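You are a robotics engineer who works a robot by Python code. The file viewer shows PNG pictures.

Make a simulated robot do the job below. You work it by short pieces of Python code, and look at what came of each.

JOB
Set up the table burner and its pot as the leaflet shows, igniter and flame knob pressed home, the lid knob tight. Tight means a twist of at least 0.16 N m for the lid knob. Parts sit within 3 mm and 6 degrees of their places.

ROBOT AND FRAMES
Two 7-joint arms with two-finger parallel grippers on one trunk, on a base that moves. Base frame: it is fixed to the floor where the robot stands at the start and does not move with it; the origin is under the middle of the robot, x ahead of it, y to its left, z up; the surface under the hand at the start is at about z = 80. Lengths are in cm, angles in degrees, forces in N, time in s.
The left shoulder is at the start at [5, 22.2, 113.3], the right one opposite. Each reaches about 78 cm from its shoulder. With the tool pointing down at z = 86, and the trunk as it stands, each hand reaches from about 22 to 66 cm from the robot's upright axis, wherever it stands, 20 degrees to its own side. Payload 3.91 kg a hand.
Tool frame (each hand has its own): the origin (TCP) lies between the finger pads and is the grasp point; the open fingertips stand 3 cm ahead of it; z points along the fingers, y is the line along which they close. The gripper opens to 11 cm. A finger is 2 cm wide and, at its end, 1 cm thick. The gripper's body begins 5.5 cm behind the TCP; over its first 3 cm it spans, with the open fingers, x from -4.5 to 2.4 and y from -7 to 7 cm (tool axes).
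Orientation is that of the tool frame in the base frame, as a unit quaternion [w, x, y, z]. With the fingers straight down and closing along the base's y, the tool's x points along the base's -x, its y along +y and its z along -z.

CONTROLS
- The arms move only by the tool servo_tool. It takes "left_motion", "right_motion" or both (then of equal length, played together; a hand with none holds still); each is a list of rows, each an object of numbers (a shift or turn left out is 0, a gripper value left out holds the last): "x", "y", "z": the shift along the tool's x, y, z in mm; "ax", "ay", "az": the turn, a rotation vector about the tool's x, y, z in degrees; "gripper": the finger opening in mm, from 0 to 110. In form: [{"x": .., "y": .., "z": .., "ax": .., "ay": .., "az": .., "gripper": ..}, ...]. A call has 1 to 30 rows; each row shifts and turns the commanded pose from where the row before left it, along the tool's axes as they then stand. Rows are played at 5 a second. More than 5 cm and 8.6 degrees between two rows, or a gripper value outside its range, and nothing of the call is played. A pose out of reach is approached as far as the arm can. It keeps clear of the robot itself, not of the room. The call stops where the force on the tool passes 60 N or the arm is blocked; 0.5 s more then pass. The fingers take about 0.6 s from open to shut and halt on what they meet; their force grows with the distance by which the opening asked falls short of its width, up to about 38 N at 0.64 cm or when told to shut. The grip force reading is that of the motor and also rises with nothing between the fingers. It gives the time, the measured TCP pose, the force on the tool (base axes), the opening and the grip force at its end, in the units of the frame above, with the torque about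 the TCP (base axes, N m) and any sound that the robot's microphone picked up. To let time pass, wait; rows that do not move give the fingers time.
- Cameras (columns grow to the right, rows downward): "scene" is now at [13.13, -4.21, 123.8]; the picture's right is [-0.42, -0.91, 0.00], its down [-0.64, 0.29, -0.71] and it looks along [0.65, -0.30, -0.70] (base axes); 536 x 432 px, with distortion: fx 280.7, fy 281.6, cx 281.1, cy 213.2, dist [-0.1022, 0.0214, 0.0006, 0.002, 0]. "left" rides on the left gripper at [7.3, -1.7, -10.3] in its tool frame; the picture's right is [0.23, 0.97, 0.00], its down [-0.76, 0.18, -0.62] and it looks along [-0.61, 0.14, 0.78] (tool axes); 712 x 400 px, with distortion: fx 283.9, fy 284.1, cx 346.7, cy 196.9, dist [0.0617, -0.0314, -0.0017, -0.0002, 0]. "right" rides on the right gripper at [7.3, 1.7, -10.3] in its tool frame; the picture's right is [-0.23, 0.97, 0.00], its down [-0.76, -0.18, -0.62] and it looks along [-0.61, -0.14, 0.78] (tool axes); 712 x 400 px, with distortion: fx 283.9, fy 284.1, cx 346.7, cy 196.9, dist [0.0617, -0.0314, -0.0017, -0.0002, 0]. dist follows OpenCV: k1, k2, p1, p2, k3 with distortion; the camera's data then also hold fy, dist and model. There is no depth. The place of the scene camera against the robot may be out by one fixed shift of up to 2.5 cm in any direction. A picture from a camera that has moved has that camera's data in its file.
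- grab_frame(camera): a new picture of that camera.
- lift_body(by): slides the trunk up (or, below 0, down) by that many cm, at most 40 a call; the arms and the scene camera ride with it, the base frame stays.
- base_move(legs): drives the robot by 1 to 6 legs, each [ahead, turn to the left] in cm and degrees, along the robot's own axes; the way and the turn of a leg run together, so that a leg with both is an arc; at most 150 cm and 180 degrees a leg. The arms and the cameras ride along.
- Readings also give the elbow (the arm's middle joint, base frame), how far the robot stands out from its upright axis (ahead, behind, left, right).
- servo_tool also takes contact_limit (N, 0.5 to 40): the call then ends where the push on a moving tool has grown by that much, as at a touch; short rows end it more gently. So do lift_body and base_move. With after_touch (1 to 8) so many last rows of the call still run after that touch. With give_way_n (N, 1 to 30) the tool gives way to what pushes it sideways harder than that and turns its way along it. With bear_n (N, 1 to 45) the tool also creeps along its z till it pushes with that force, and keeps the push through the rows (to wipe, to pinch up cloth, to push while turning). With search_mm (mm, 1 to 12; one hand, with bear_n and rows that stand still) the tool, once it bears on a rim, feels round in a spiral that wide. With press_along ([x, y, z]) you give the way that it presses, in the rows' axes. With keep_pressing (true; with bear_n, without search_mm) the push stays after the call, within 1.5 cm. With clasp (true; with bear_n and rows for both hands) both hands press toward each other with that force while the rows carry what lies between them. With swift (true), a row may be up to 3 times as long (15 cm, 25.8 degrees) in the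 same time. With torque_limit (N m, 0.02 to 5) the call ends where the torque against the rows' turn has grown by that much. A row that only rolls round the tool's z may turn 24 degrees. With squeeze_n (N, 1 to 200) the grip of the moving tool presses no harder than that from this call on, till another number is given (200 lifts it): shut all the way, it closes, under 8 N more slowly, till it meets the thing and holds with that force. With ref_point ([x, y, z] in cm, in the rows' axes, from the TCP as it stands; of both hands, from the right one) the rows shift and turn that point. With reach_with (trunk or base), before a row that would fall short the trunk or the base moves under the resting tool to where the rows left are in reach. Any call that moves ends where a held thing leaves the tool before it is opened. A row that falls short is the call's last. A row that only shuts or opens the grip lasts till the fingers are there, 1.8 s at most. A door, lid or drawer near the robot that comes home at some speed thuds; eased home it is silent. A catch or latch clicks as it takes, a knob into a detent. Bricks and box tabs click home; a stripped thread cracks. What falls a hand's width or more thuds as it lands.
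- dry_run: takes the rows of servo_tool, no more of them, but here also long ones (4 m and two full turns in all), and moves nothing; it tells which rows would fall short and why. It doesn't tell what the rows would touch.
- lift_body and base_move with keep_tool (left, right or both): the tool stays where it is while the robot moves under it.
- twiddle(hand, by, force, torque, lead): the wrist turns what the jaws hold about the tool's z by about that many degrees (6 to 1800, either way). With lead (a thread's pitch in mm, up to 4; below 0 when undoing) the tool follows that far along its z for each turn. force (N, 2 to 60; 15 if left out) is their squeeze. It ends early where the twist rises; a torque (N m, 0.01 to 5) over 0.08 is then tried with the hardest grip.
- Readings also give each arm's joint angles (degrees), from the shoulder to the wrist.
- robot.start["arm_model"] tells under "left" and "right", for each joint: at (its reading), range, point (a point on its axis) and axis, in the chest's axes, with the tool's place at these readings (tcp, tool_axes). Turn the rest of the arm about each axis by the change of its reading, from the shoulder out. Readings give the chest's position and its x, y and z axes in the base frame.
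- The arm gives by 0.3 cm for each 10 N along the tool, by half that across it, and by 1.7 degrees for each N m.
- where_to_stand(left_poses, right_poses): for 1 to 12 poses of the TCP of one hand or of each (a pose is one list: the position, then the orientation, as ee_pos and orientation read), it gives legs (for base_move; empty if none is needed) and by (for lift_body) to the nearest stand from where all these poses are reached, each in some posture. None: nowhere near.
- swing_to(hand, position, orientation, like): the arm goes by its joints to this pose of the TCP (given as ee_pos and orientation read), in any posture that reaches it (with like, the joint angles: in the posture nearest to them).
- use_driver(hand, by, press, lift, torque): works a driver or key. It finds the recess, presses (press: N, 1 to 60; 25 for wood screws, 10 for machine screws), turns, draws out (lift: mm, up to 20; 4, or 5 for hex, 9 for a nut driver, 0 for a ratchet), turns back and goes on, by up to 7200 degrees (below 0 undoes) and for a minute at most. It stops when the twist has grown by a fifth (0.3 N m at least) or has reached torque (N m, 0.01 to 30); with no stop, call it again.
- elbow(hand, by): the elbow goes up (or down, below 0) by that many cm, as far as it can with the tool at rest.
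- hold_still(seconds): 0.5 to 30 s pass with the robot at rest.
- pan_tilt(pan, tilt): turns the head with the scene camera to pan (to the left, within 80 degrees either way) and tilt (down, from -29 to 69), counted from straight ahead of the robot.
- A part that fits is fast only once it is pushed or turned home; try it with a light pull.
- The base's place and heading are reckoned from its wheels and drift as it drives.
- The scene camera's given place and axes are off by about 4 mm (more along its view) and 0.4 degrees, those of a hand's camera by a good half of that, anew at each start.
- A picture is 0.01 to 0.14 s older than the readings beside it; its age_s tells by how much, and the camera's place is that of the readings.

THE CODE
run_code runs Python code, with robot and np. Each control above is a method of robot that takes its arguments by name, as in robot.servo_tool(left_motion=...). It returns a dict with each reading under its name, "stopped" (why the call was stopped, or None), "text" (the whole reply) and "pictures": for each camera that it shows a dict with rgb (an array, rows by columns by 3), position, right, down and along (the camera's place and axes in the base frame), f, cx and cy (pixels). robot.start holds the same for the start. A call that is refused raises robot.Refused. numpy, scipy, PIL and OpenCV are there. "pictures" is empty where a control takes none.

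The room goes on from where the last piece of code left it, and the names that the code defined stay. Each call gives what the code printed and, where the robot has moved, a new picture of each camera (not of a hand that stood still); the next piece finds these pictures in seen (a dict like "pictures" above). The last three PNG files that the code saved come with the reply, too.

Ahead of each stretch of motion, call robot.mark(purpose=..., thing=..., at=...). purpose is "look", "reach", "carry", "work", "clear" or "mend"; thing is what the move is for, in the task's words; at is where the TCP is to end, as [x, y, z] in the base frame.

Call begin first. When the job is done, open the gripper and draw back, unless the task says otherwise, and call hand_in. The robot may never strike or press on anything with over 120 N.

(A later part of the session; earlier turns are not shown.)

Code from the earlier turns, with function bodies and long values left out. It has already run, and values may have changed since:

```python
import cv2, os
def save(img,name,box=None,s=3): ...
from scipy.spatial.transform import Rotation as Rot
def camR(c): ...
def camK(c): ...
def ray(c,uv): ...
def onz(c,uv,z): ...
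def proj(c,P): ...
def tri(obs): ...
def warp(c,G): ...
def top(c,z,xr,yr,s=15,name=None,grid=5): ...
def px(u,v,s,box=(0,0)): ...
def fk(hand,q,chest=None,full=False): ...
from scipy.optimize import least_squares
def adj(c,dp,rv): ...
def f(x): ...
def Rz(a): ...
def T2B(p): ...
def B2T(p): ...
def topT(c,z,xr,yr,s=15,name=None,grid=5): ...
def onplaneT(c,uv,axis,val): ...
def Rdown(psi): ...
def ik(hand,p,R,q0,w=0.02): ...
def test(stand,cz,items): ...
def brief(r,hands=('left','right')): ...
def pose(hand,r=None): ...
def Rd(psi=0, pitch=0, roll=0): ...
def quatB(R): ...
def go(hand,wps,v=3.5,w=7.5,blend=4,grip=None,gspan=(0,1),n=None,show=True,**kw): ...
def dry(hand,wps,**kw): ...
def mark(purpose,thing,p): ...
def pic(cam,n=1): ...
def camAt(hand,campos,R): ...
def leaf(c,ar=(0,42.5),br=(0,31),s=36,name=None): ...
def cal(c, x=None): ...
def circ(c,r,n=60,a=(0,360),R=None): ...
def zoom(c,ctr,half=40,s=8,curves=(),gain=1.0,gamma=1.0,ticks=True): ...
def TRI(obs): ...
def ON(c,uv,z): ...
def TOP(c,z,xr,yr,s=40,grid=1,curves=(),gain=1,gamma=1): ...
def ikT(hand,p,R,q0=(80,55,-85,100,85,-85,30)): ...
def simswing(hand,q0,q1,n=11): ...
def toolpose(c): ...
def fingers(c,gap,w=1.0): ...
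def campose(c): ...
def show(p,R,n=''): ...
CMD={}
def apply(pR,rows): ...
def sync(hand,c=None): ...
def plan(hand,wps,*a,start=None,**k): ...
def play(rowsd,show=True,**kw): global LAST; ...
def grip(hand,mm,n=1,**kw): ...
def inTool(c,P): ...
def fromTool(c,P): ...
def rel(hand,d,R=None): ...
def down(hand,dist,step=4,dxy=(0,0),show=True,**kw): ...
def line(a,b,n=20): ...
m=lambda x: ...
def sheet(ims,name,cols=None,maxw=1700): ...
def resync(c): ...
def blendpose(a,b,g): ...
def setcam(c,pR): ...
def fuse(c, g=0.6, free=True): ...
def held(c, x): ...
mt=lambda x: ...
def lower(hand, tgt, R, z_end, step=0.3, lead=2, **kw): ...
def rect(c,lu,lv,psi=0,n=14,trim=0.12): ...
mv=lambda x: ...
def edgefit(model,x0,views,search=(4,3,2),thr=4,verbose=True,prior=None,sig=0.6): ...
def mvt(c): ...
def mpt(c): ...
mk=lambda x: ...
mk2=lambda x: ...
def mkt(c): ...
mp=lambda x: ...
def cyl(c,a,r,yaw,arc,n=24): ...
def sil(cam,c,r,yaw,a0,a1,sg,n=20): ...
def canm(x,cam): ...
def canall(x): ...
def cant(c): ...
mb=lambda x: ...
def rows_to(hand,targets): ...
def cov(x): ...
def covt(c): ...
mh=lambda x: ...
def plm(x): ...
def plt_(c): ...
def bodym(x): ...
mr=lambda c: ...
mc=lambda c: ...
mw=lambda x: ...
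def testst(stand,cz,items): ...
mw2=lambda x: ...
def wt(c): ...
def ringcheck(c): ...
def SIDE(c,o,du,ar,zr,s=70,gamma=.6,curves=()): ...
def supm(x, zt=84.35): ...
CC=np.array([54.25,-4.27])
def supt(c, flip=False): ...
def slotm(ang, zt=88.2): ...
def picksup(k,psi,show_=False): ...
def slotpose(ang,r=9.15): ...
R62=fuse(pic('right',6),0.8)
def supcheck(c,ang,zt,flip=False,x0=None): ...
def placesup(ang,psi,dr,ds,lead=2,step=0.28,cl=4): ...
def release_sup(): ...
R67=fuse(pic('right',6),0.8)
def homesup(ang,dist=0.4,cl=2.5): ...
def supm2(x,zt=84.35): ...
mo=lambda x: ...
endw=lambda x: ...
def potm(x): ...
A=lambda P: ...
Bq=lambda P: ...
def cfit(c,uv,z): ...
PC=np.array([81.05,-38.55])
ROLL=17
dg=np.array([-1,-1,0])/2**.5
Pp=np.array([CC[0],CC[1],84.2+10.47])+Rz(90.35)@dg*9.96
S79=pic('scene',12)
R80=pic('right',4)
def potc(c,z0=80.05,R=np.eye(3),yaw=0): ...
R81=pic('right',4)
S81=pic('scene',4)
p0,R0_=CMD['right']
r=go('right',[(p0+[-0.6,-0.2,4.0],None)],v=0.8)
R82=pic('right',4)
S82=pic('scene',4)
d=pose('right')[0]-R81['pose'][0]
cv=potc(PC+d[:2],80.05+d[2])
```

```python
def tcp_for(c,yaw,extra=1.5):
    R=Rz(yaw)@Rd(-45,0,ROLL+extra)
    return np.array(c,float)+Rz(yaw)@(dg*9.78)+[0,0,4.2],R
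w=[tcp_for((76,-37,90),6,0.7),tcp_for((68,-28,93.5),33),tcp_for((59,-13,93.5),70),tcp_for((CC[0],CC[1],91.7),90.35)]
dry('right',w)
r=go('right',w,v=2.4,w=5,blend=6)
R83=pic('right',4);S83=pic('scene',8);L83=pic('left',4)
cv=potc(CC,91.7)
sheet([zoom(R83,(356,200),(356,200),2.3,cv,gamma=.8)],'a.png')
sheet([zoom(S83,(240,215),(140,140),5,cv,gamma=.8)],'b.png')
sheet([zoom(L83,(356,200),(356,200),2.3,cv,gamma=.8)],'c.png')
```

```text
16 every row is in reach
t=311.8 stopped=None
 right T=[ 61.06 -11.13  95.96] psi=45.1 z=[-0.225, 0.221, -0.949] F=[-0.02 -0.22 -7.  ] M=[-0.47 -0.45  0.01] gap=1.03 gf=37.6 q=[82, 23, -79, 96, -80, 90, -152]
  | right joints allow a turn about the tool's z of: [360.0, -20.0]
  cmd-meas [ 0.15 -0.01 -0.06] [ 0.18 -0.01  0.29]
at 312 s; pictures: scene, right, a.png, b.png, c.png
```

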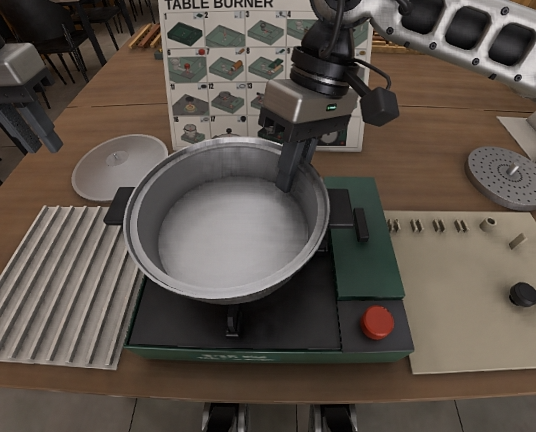

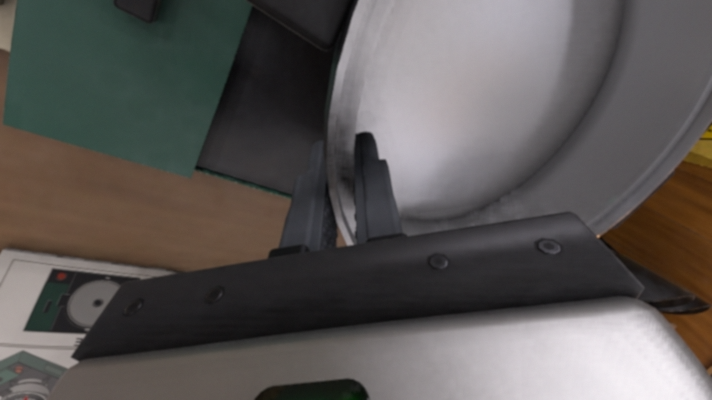

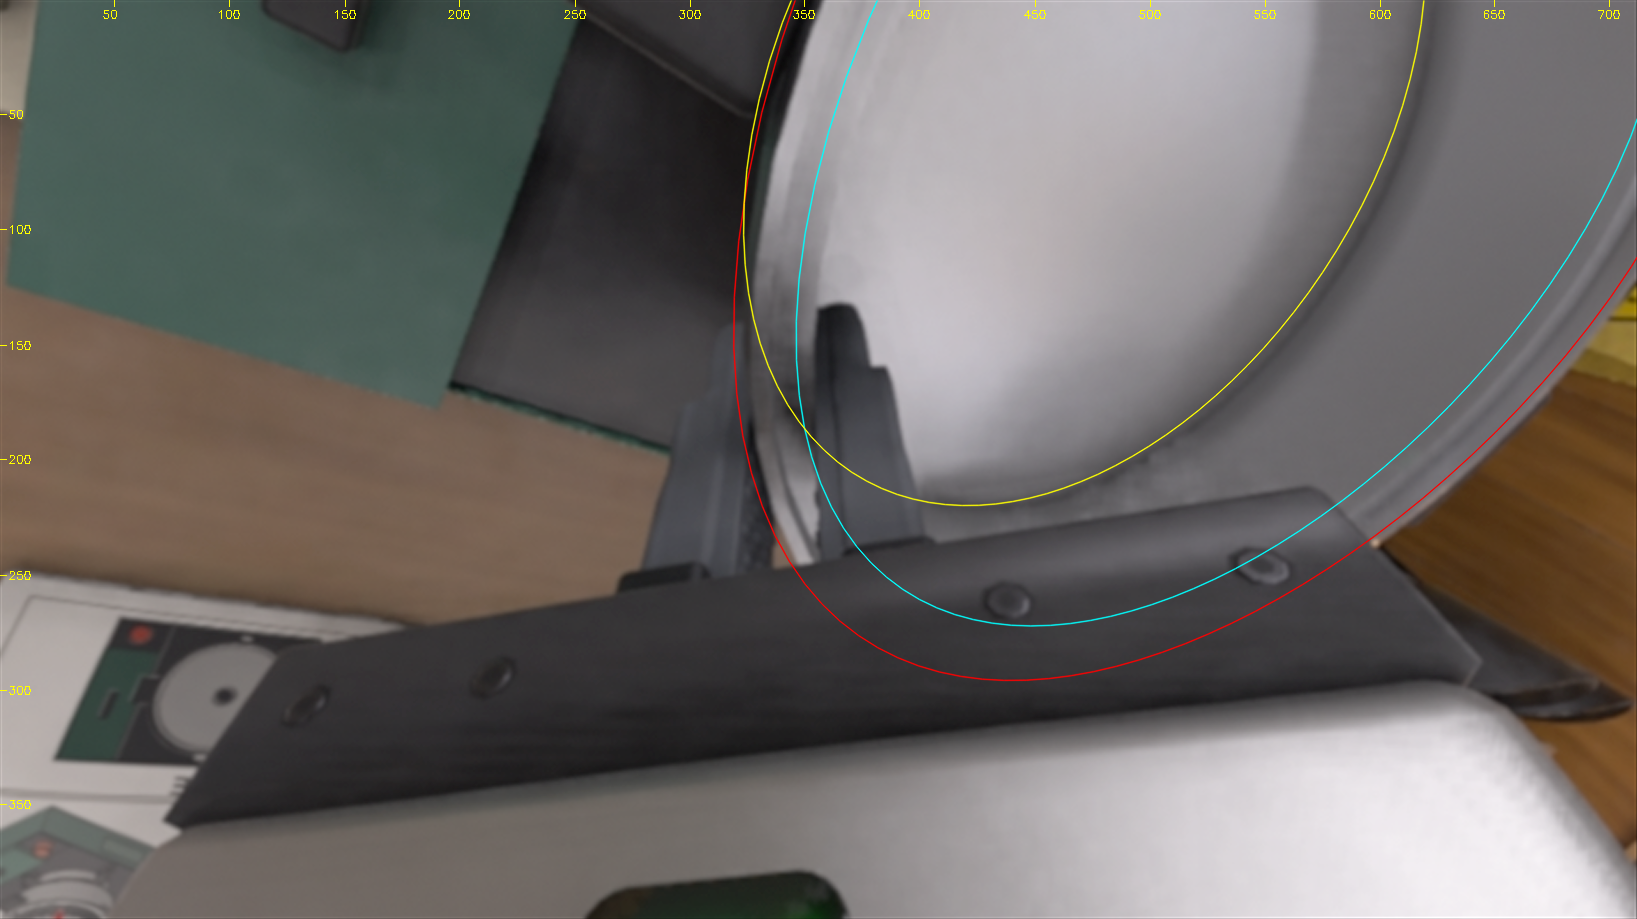

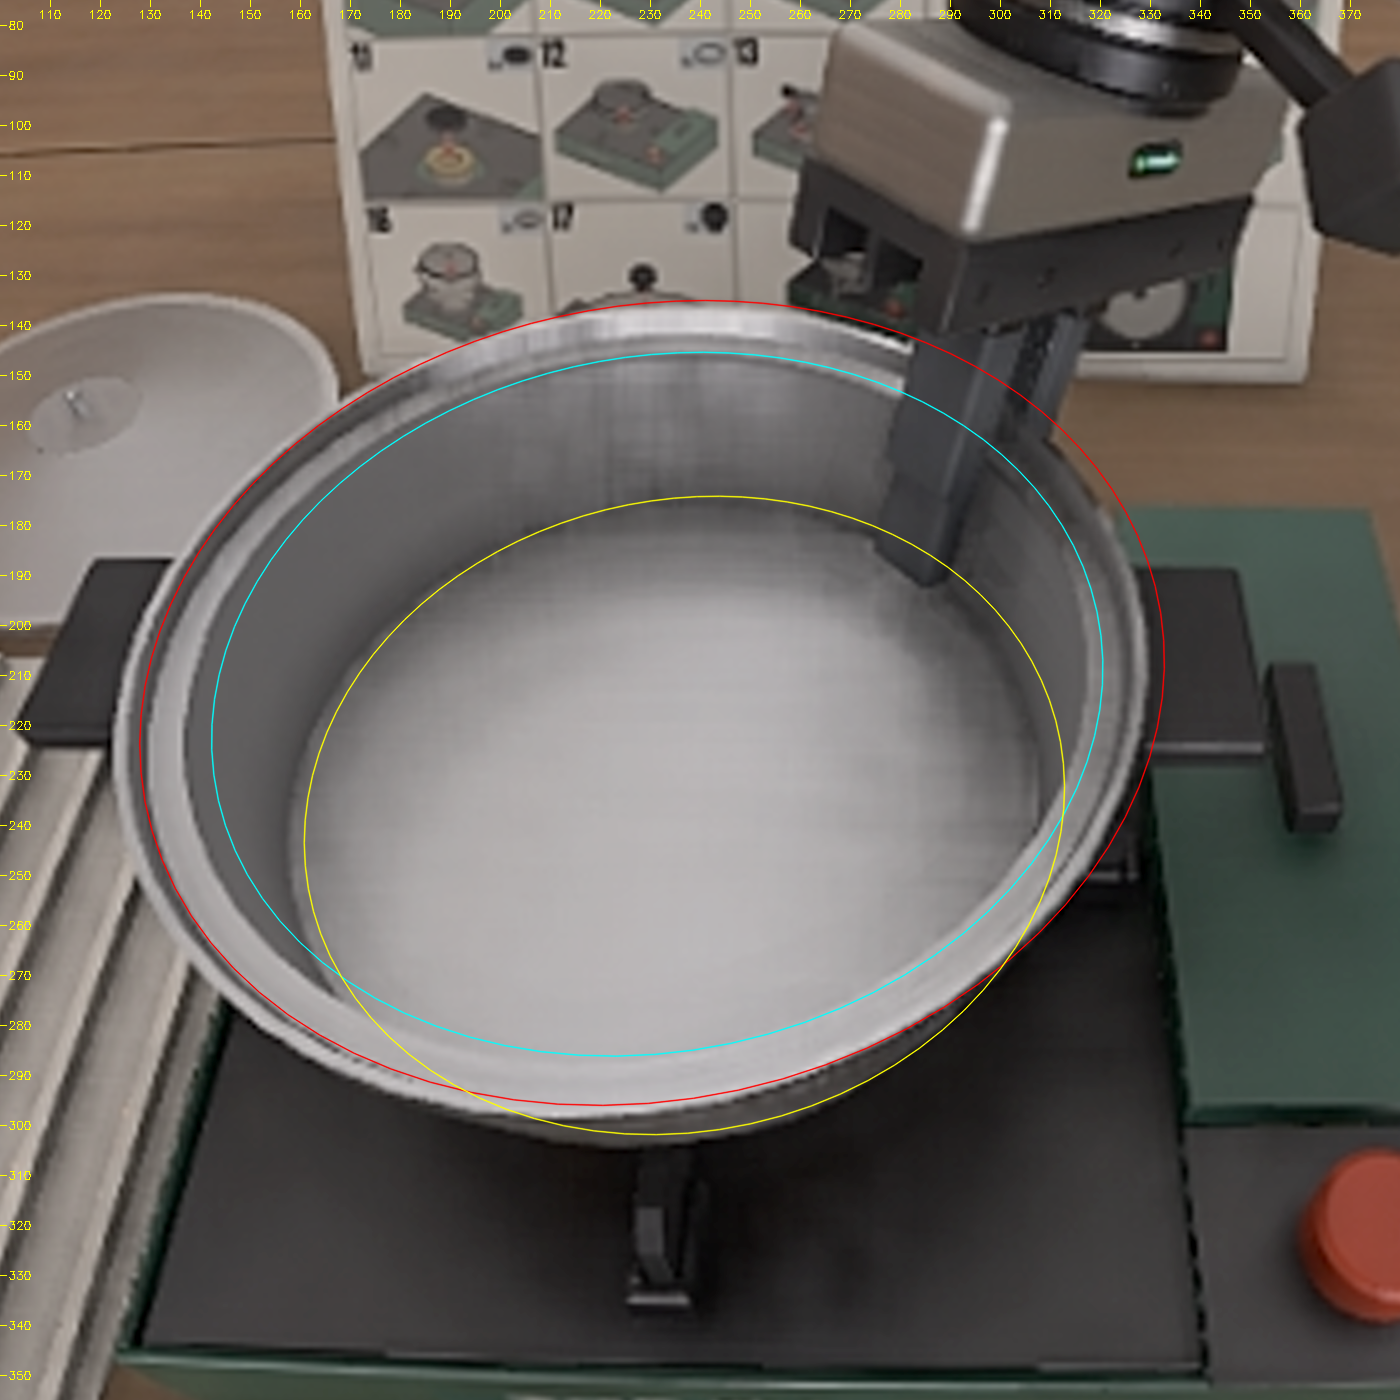

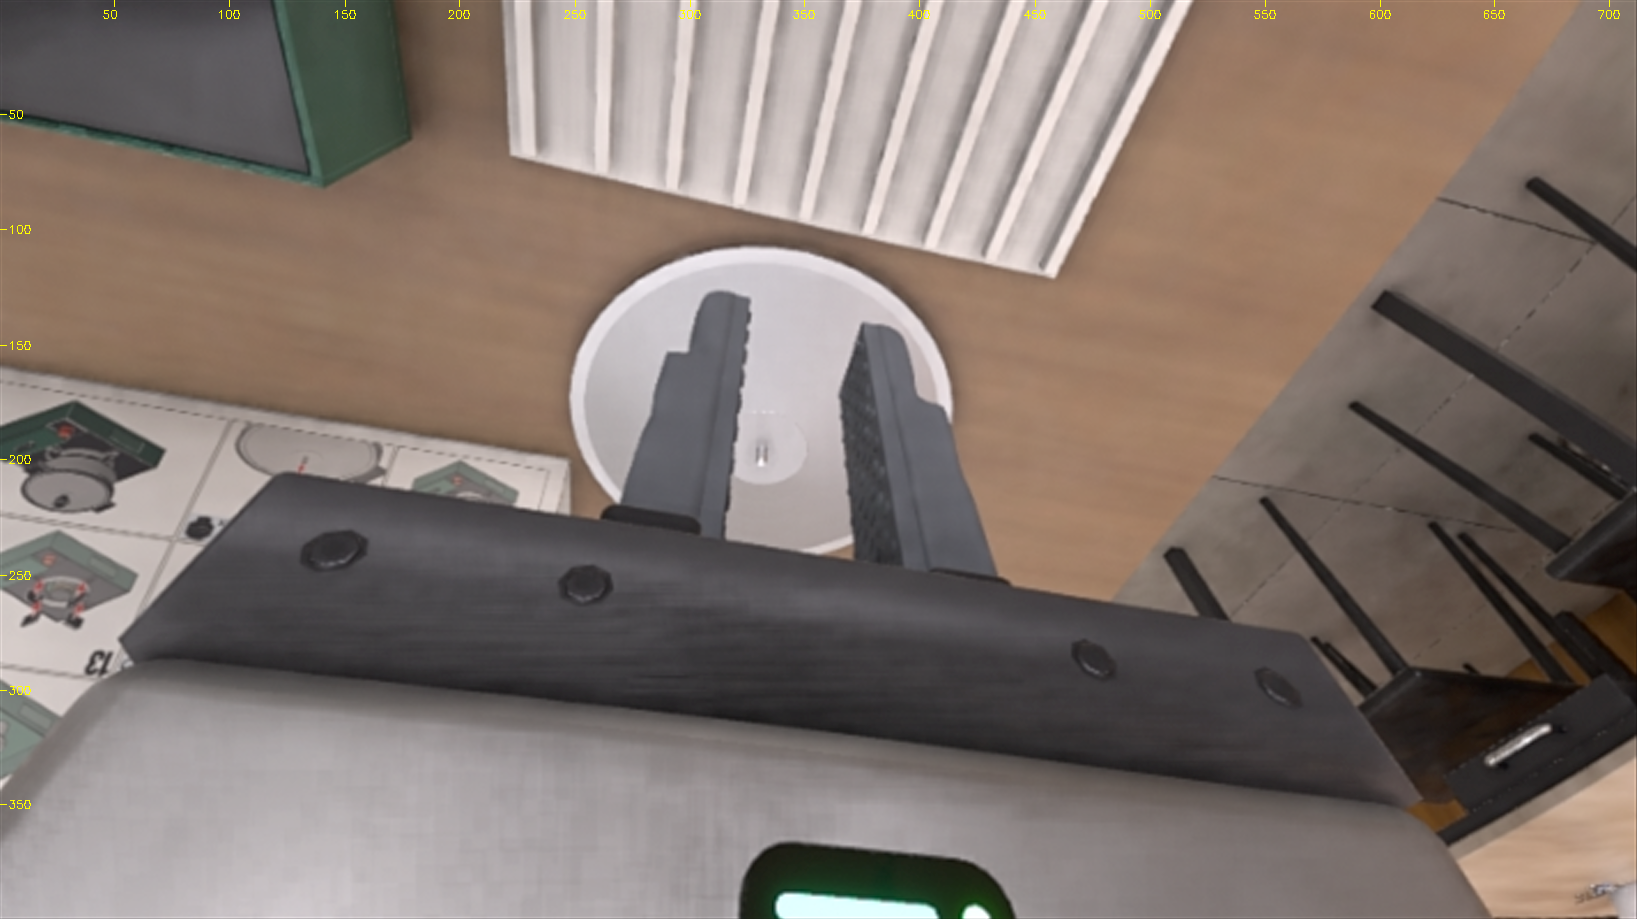

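```python
def potm(x,ro=10.85,ri=9.65,hs=5.25):
    R=Rot.from_rotvec(np.radians([x[3],x[4],0])).as_matrix();o=np.array(x[:3])
    f=lambda r,h,a,n=50:circ(o+R@[0,0,h],r,n,a,R=R)
    return f
def mS(x):
    f=potm(x);ro,ri,hs=x[5:8]
    return [f(ro,6,(-25,70)),f(ro,6,(70,180)),f(ro,6,(180,292)),f(ri,hs,(-25,150)),f(ri,hs,(200,300))]
x0=np.array([54.05,-3.75,91.7,0,0,10.85,9.65,5.25])
xs=edgefit(lambda x:mS([*x[:2],91.72,*x[2:4],*x[4:]]),np.array([54.05,-3.75,0,0,10.85,9.65,5.25]),[(S83,None)],search=(3,2,1.5))
X=[*xs[:2],91.72,*xs[2:]]
sheet([zoom(S83,(228,218),(128,95),6.6,mS(X),gamma=.8)],'a.png')
# burner references in the scene picture before the pot came
xr=edgefit(lambda x:[circ([x[0],x[1],88.87],x[2],80),circ([x[3],x[4],89.05],x[5],60)],np.array([*CC,7.33,*CC,3.0]),[(S79,None)],search=(2,1.5,1))
print(cal(S79)['position'],cal(S83)['position'])
sheet([zoom(S79,(240,255),(120,105),7,[circ([xr[0],xr[1],88.87],xr[2],80),circ([xr[3],xr[4],89.05],xr[5],60),circ([*CC,88.87],7.33)],gamma=.6)],'b.png')
```

```text
[54.007, -3.844, 0.117, 0.323, 10.891, 9.686, 5.43] [(49, 0.35), (48, 0.15), (50, 0.12), (50, 0.09), (50, 0.12)]
[54.186, -4.228, 7.131, 53.977, -4.239, 3.07] [(73, 0.05), (59, 0.34)]
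[ 34.72  -9.68 120.43] [ 34.75  -9.68 120.42]
at 312 s; pictures: a.png, b.png
```

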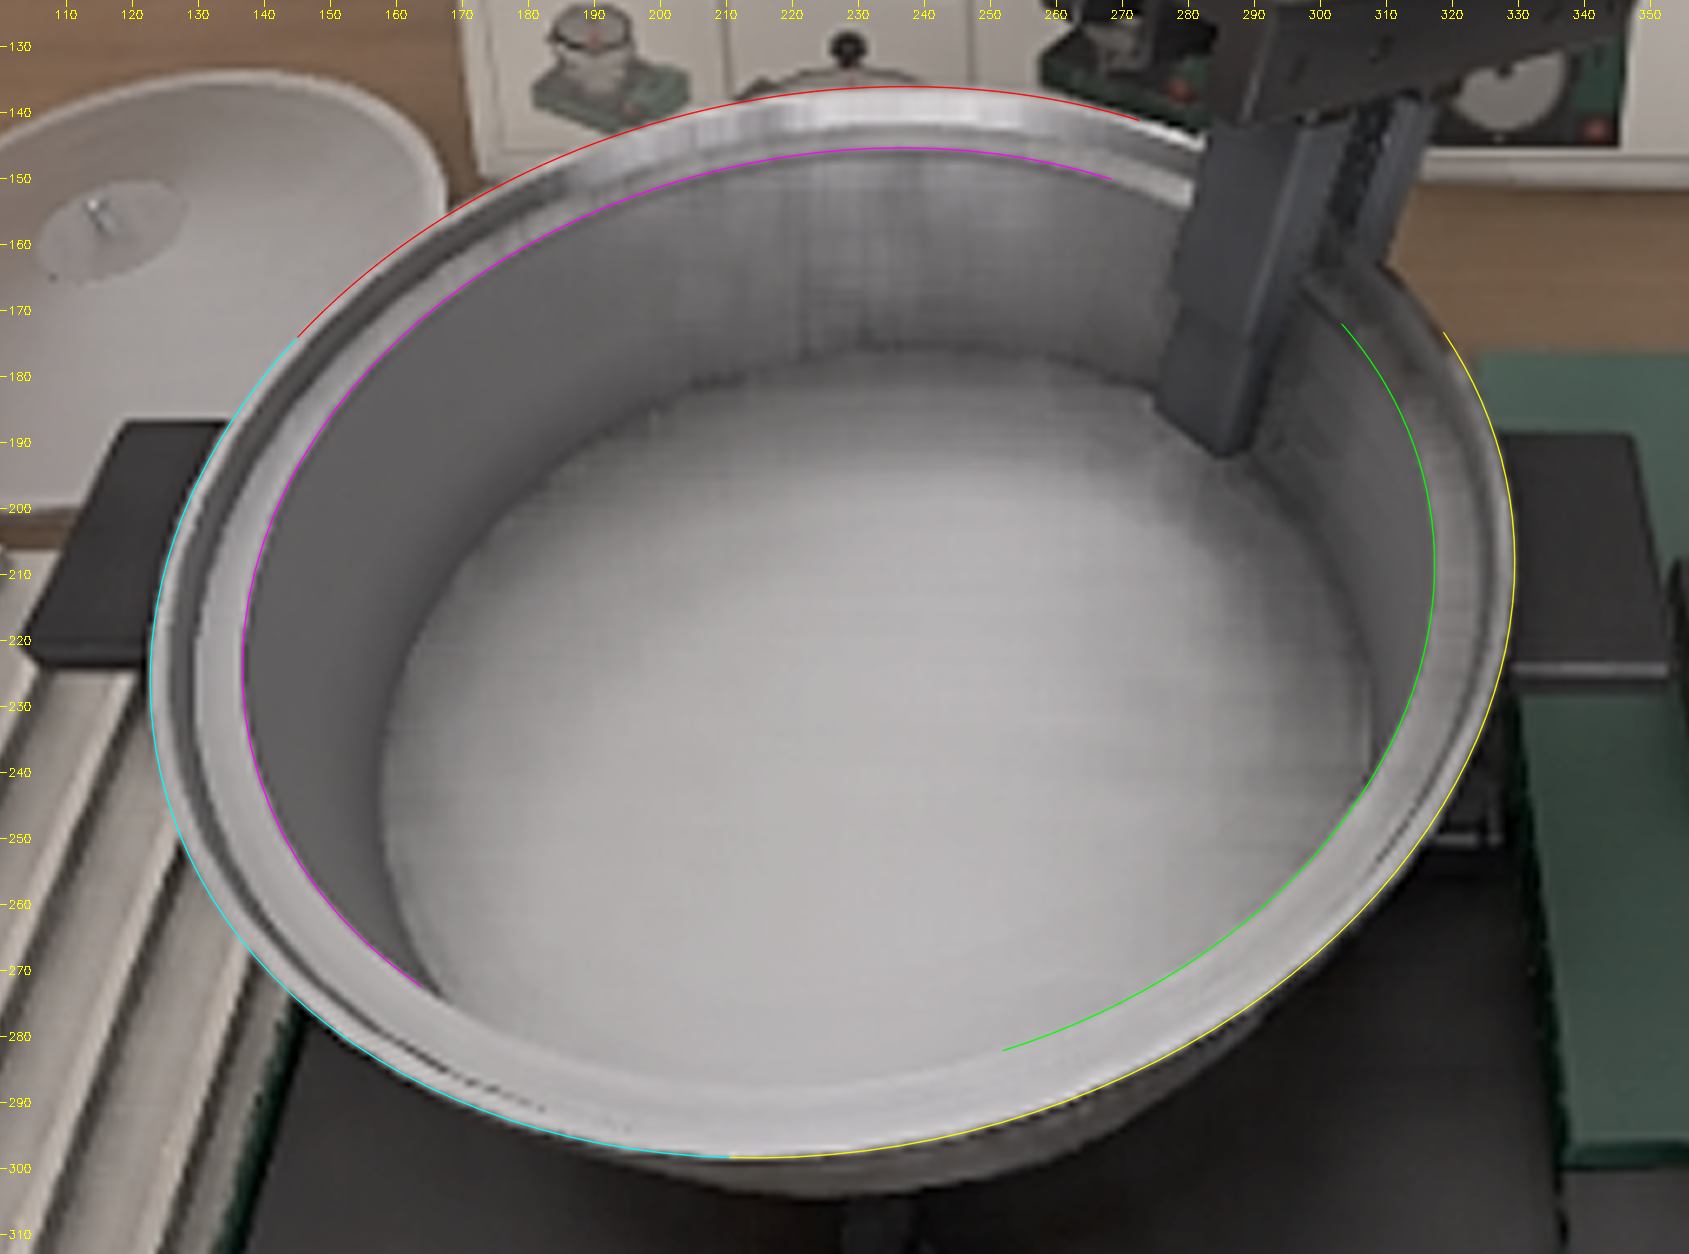

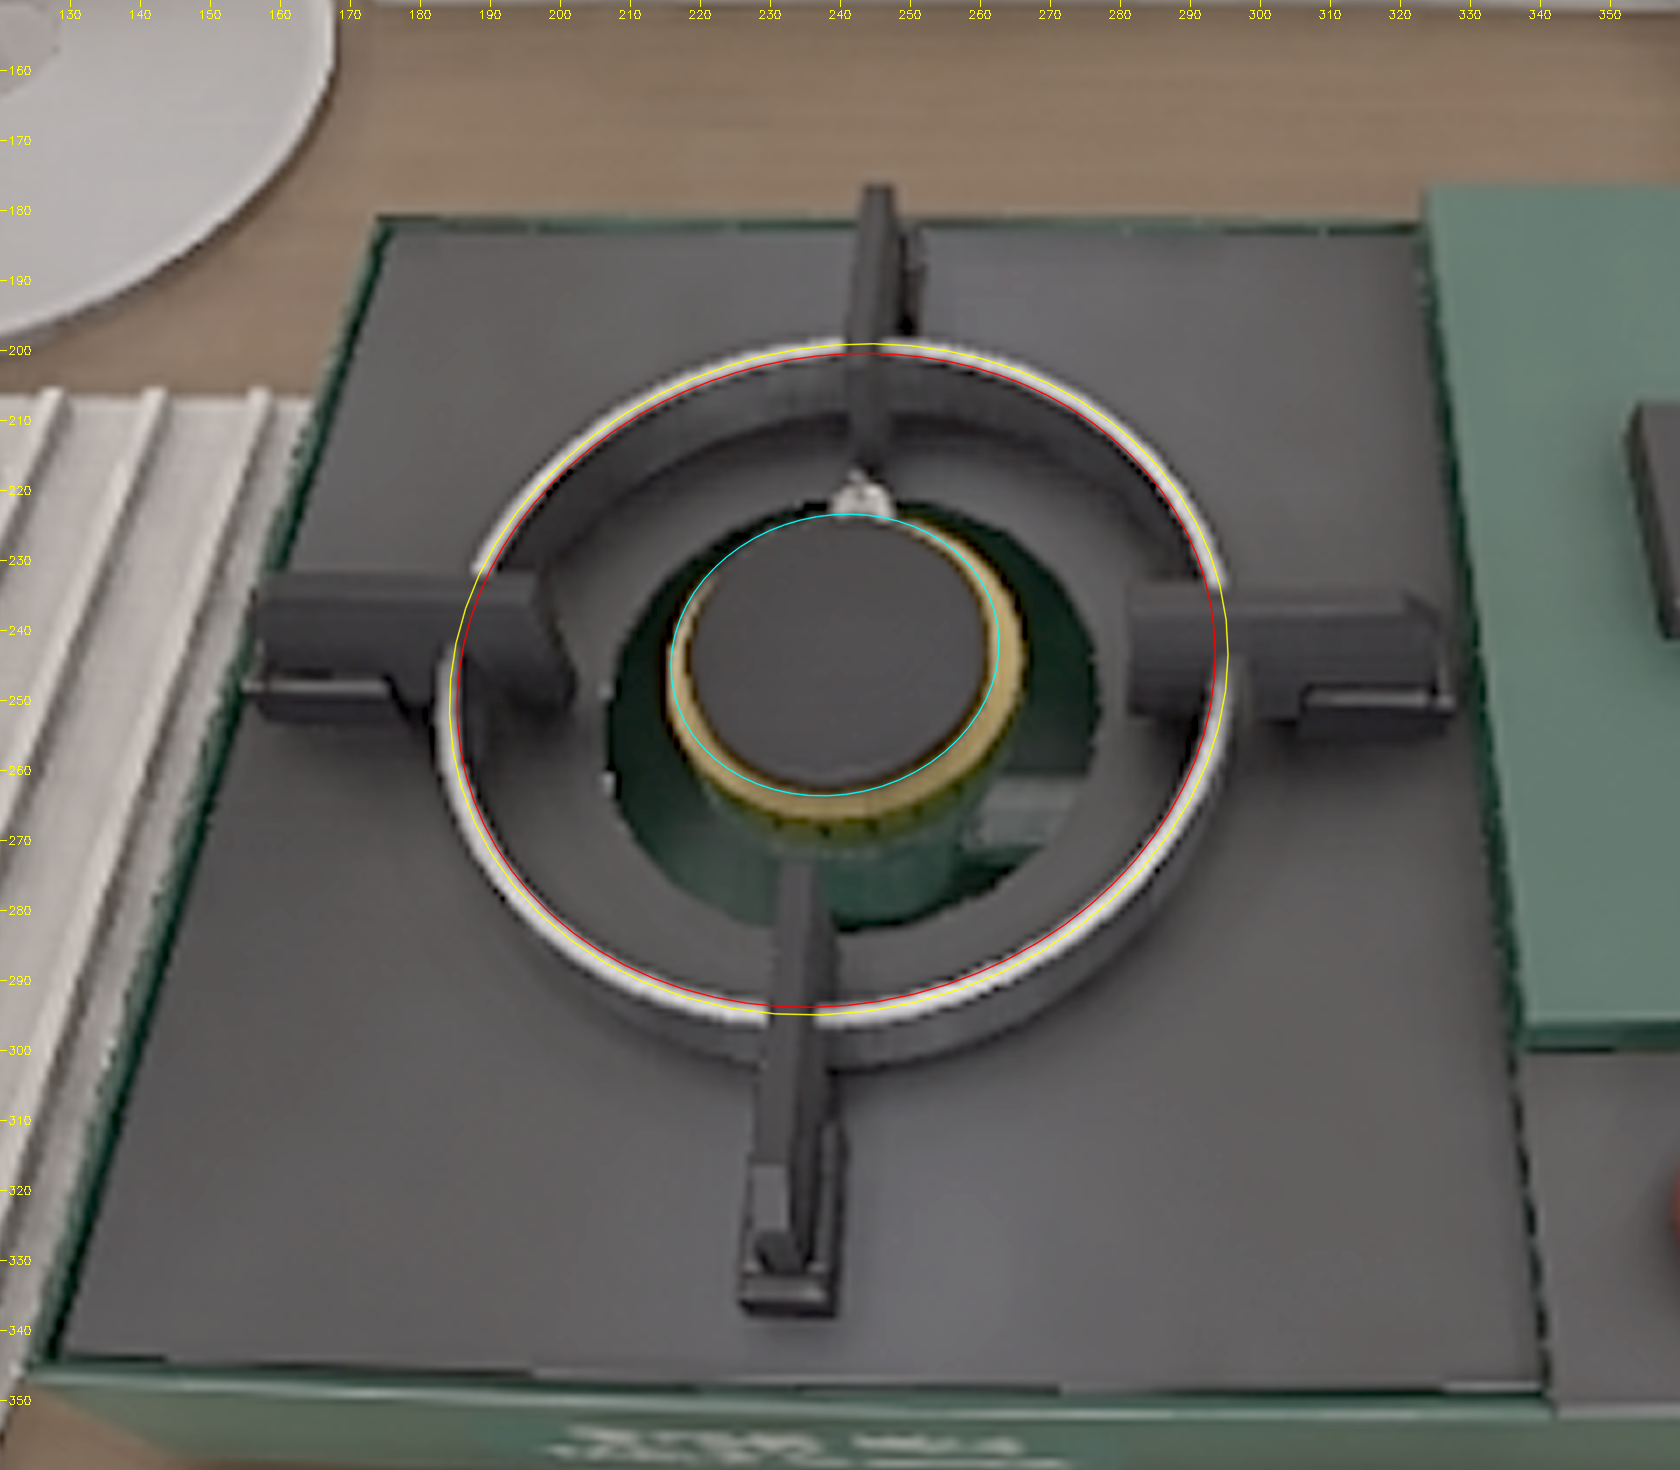

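```python
def shift(a,b,box):
    x0,y0,x1,y1=box
    g=lambda c:cv2.GaussianBlur(cv2.cvtColor(c['rgb'],cv2.COLOR_RGB2GRAY).astype(np.float32),(0,0),0.8)[y0:y1,x0:x1]
    M=np.eye(2,3,dtype=np.float32);cc,M=cv2.findTransformECC(g(a),g(b),M,cv2.MOTION_TRANSLATION,(3,100,1e-6),None,1)
    return np.round(M[:,2],2),round(cc,3)
BOX=[(345,290,425,375),(110,325,200,370),(20,230,110,360),(170,20,260,110),(345,180,400,290)]
def regis(a,b):
    # how much a static point seems to move in the table frame between two scene pictures
    out=[]
    for bx,z in zip(BOX,(88,87,80.6,None,88.4)):
        s,cc=shift(a,b,bx);uv=np.array([(bx[0]+bx[2])/2,(bx[1]+bx[3])/2])
        d=(ON(b,uv+s,z)-ON(a,uv,z))[:2] if z else None
        print('  ',s,cc,d)
regis(S79,S83)
p0,R0_=CMD['right']
r=lower('right',p0[:2]+[0.19,-0.40],None,p0[2]-0.9,step=0.25,lead=3,contact_limit=3)
S84=pic('scene',8);R84=pic('right',4)
def fitpot(S,z,x0=(54.2,-4.23)):
    return edgefit(lambda x:mS([*x[:2],z,*x[2:4],*x[4:]]),np.array([*x0,0,0,10.89,9.686,5.43]),[(S,None)],search=(3,2,1.5))
def fitpot2(S,x0=(54.2,-4.23,90.8)):
    return edgefit(lambda x:mS([*x,10.891,9.686,5.43]),np.array([*x0,0,0]),[(S,None)],search=(3,2,1.5))
fitpot(S84,90.82);fitpot2(S84);regis(S79,S84)
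```

```text
[-0.08  0.13] 0.981 [0.01 0.02]
   [-0.14  0.09] 0.979 [0.01 0.01]
   [-0.15  0.17] 0.98 [-0.01  0.  ]
   [-0.09 -0.09] 0.996 None
   [0.53 0.18] 0.736 [-0.02 -0.06]
t=313.1 stopped=None
 right T=[ 61.28 -11.46  94.96] psi=45.0 z=[-0.223, 0.222, -0.949] F=[-0.96  0.27 -5.7 ] M=[-0.4  -0.43 -0.01] gap=1.03 gf=37.7 q=[81, 24, -79, 96, -81, 90, -153]
  | right joints allow a turn about the tool's z of: [360.0, -20.0]
  cmd-meas [ 0.12 -0.08  0.04] [0.12 0.09 0.31]
[54.283, -4.185, 0.226, 0.315, 10.872, 9.668, 5.42] [(47, 0.35), (46, 0.14), (50, 0.14), (50, 0.09), (48, 0.12)]
[54.316, -4.175, 90.773, 0.233, 0.33] [(47, 0.38), (46, 0.14), (50, 0.15), (50, 0.09), (48, 0.12)]
   [-0.16  0.07] 0.987 [0.01 0.02]
   [-0.2   0.04] 0.976 [0.01 0.01]
   [-0.42  0.81] 0.882 [-0.12 -0.01]
   [-0.09 -0.08] 0.993 None
   [0.67 0.07] 0.695 [ 0.   -0.09]
at 313 s; pictures: scene, right
```

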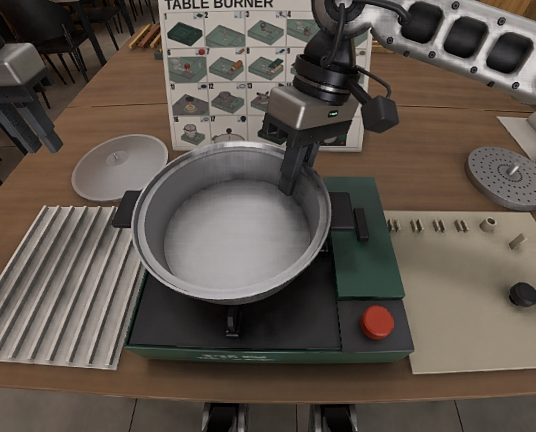

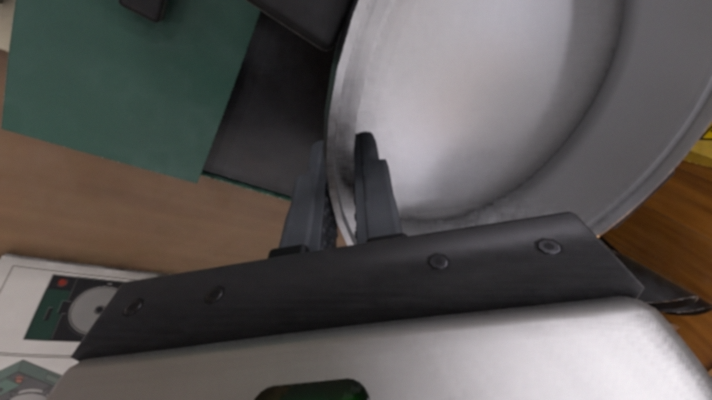

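```python
p0,R0_=CMD['right']
r=lower('right',p0[:2]+[-0.07,-0.04],None,p0[2]-0.7,step=0.12,lead=1,contact_limit=4)
S85=pic('scene',8);R85=pic('right',4)
fitpot(S85,90.5);fitpot2(S85,(54.2,-4.23,90.5));regis(S79,S85)
```

```text
t=314.4 stopped=stopped in row 4 (right hand): the force on the tool changed by as much as was asked; the commanded pose now lies on the row's line, as far along as the tool got
 right T=[ 61.45 -11.63  94.99] psi=45.0 z=[-0.224, 0.224, -0.949] F=[-0.46  0.36 -5.2 ] M=[-0.38 -0.43 -0.03] gap=1.03 gf=37.8 q=[81, 24, -79, 96, -81, 90, -153]
  | right joints allow a turn about the tool's z of: [360.0, -20.0]
  | stopped in row 4 (right hand): the force on the tool changed by as much as was asked; the commanded pose now lies on the row's line, as far along as the tool got
  cmd-meas [0. 0. 0.] [0. 0. 0.]
[54.519, -4.285, 0.352, 0.387, 10.994, 9.772, 5.418] [(48, 0.38), (45, 0.09), (50, 0.13), (50, 0.08), (49, 0.1)]
[54.339, -4.334, 90.713, 0.343, 0.381] [(48, 0.39), (45, 0.09), (50, 0.12), (50, 0.07), (49, 0.12)]
   [-0.2 -0. ] 0.987 [0.01 0.02]
   [-0.22  0.03] 0.979 [0.01 0.02]
   [-0.37  0.63] 0.884 [-0.09  0.  ]
   [-0.07 -0.08] 0.995 None
   [0.68 0.02] 0.681 [ 0.   -0.09]
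at 314 s; pictures: scene
```

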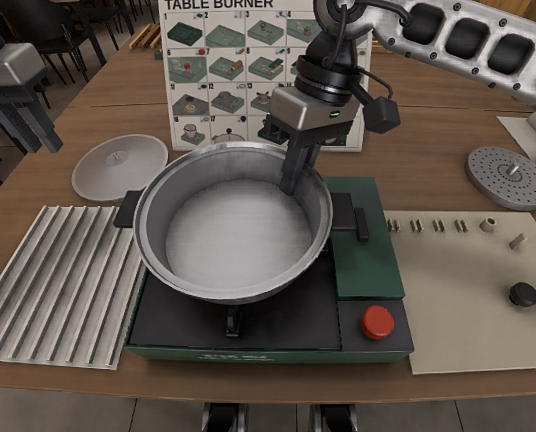

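```python
ks=['R62','R63','R65','R66','R67','R69','R70','R72','R74','R75','R76','R77','L56','L57','L58','L59','R85','R45']
ims=[]
for k in ks:
    c=globals()[k];im=cv2.resize(c['rgb'],(560,315));cv2.putText(im,k+str(np.round(cal(c)['position'],0)),(5,300),0,0.6,(255,255,0),2);ims.append(im)
sheet(ims,'a.png',3,maxw=1900)
```

```text
at 314 s; pictures: a.png
```

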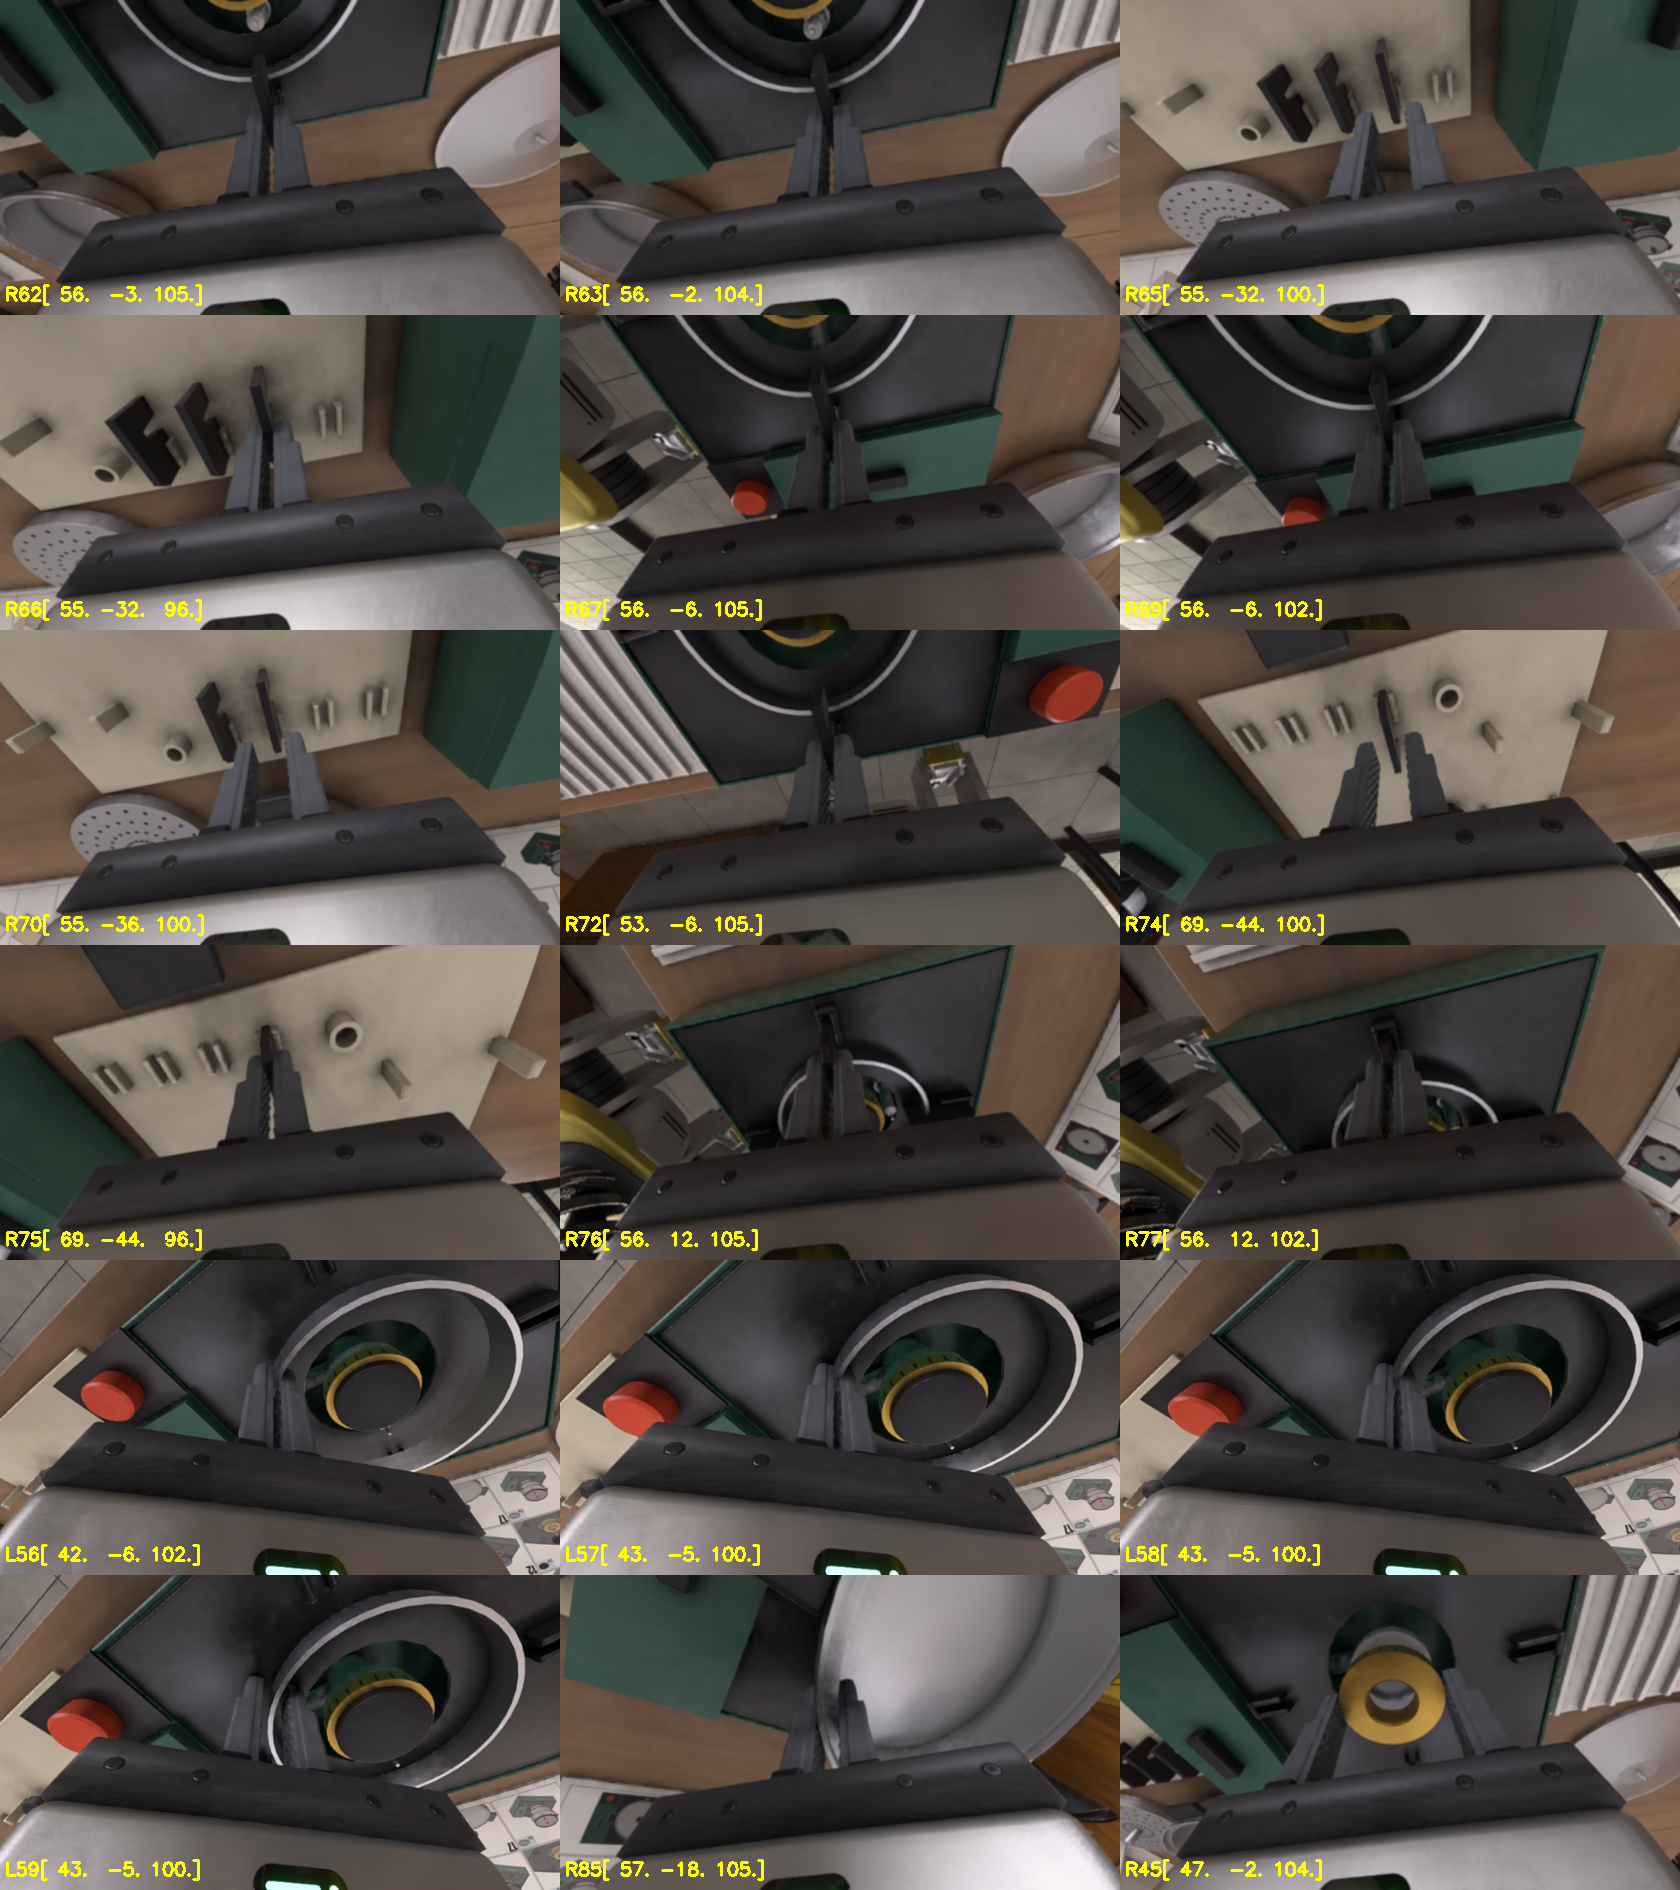

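```python
from scipy.ndimage import map_coordinates,gaussian_filter
def camx(c0,d):
    c=dict(c0);R=np.array([c0['right'],c0['down'],c0['along']]);R=R@Rot.from_rotvec(np.radians(d[3:])).as_matrix().T
    c['position']=c0['position']+d[:3];c['right'],c['down'],c['along']=R;return c
def bundle(P0,sig,items,groups,search=(4,3,2,1.5),thr=3,st=0.2,sr=0.25,verbose=True):
    # items: (picture name, fn(P)->3D curve); groups: picture name -> pose group
    names=[k for k in P0 if sig.get(k,1)>0];G=sorted(set(groups.values()));base={k:cal(globals()[k]) for k in groups}
    img={k:np.stack([gaussian_filter(base[k]['rgb'][...,i].astype(float),0.6) for i in range(3)]) for k in groups}
    x=np.r_[[P0[k] for k in names],np.zeros(6*len(G))];x0=x.copy();sg=np.r_[[sig.get(k,1) for k in names],np.tile([st]*3+[sr]*3,len(G))]
    def un(x):
        P=dict(P0);P.update(zip(names,x));return P,{k:camx(base[k],x[len(names)+6*G.index(groups[k]):][:6]) for k in groups}
    for s in search:
        P,C=un(x);data=[]
        for k,fn in items:
            uv=proj(C[k],fn(P));t=np.gradient(uv,axis=0);t/=np.linalg.norm(t,axis=1)[:,None];n=np.stack([-t[:,1],t[:,0]],1)
            H,W=img[k].shape[1:];ok=np.isfinite(uv).all(1)&np.isfinite(n).all(1);uv=np.nan_to_num(uv);n=np.nan_to_num(n);ok&=(uv[:,0]>4)&(uv[:,0]<W-5)&(uv[:,1]>4)&(uv[:,1]<H-5)
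            a=np.arange(-s-.5,s+.51,.125);Q=uv[:,None]+n[:,None]*a[None,:,None]
            I=np.stack([map_coordinates(ch,[Q[...,1],Q[...,0]],order=3,mode='nearest') for ch in img[k]])
            g=np.sqrt(((I[...,8:]-I[...,:-8])**2).mean(0));aa=a[4:-4];j=g.argmax(1);ok&=(g.max(1)>thr)&(j>0)&(j<len(aa)-1)
            data.append((k,fn,ok,uv+n*aa[j][:,None],n))
        def f(x):
            P,C=un(x);return np.concatenate([np.nan_to_num(((proj(C[k],fn(P))-e)*n).sum(1)[ok])*0.6 for k,fn,ok,e,n in data]+[(x-x0)/sg*0.25])
        res=least_squares(f,x,loss='soft_l1',f_scale=0.25,x_scale=0.1,max_nfev=25);x=res.x
    P,C=un(x)
    if verbose:
        print({k:round(float(v),3) for k,v in P.items()})
        for i,g in enumerate(G): print(g,np.round(x[len(names)+6*i:][:6],2))
        print([(k,int(ok.sum()),round(float(np.median(np.abs(((proj(C[k],fn(P))-e)*n).sum(1)[ok]))),2) if ok.any() else None) for k,fn,ok,e,n in data])
    return P,C,data
def drawb(k,P,C,items,s=2.3,box=None,gamma=.7):
    c=C[k];x0,y0,x1,y1=box or (0,0,c['rgb'].shape[1],c['rgb'].shape[0])
    im=cv2.warpAffine(np.ascontiguousarray(c['rgb']),np.array([[s,0,-x0*s],[0,s,-y0*s]],float),(int((x1-x0)*s),int((y1-y0)*s)),flags=cv2.INTER_CUBIC);im=((im/255.)**gamma*255).astype(np.uint8)
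    for kk,fn in items:
        if kk==k:
            for q in (proj(c,fn(P))-[x0,y0])*s:
                if np.isfinite(q).all() and abs(q).max()<5000: cv2.circle(im,(int(round(q[0])),int(round(q[1]))),1,(255,0,0),-1)
    return im
# first guesses from the scene picture
for q,z in [((323.5,176.5),88.4),((374,177),88.4),((338,296),88.4),((404,297),88.4),((174,180.5),87.05),((124,345),87.05)]: print(q,ON(S79,q,z))
sheet([zoom(S85,(270,265),(150,105),5.5,gamma=.6)],'a.png')
sheet([zoom(R85,(356,130),(356,130),2.35,gamma=.6),zoom(R62,(356,130),(356,130),2.35,gamma=.6),zoom(R67,(356,130),(356,130),2.35,gamma=.6)],'b.png',1,maxw=1900)
```

```text
(323.5, 176.5) [ 66.93 -16.43  88.4 ]
(374, 177) [ 67.02 -24.69  88.4 ]
(338, 296) [ 47.12 -16.54  88.4 ]
(404, 297) [ 46.95 -24.54  88.4 ]
(174, 180.5) [67.06  8.34 87.05]
(124, 345) [41.18  8.18 87.05]
at 314 s; pictures: a.png, b.png
```

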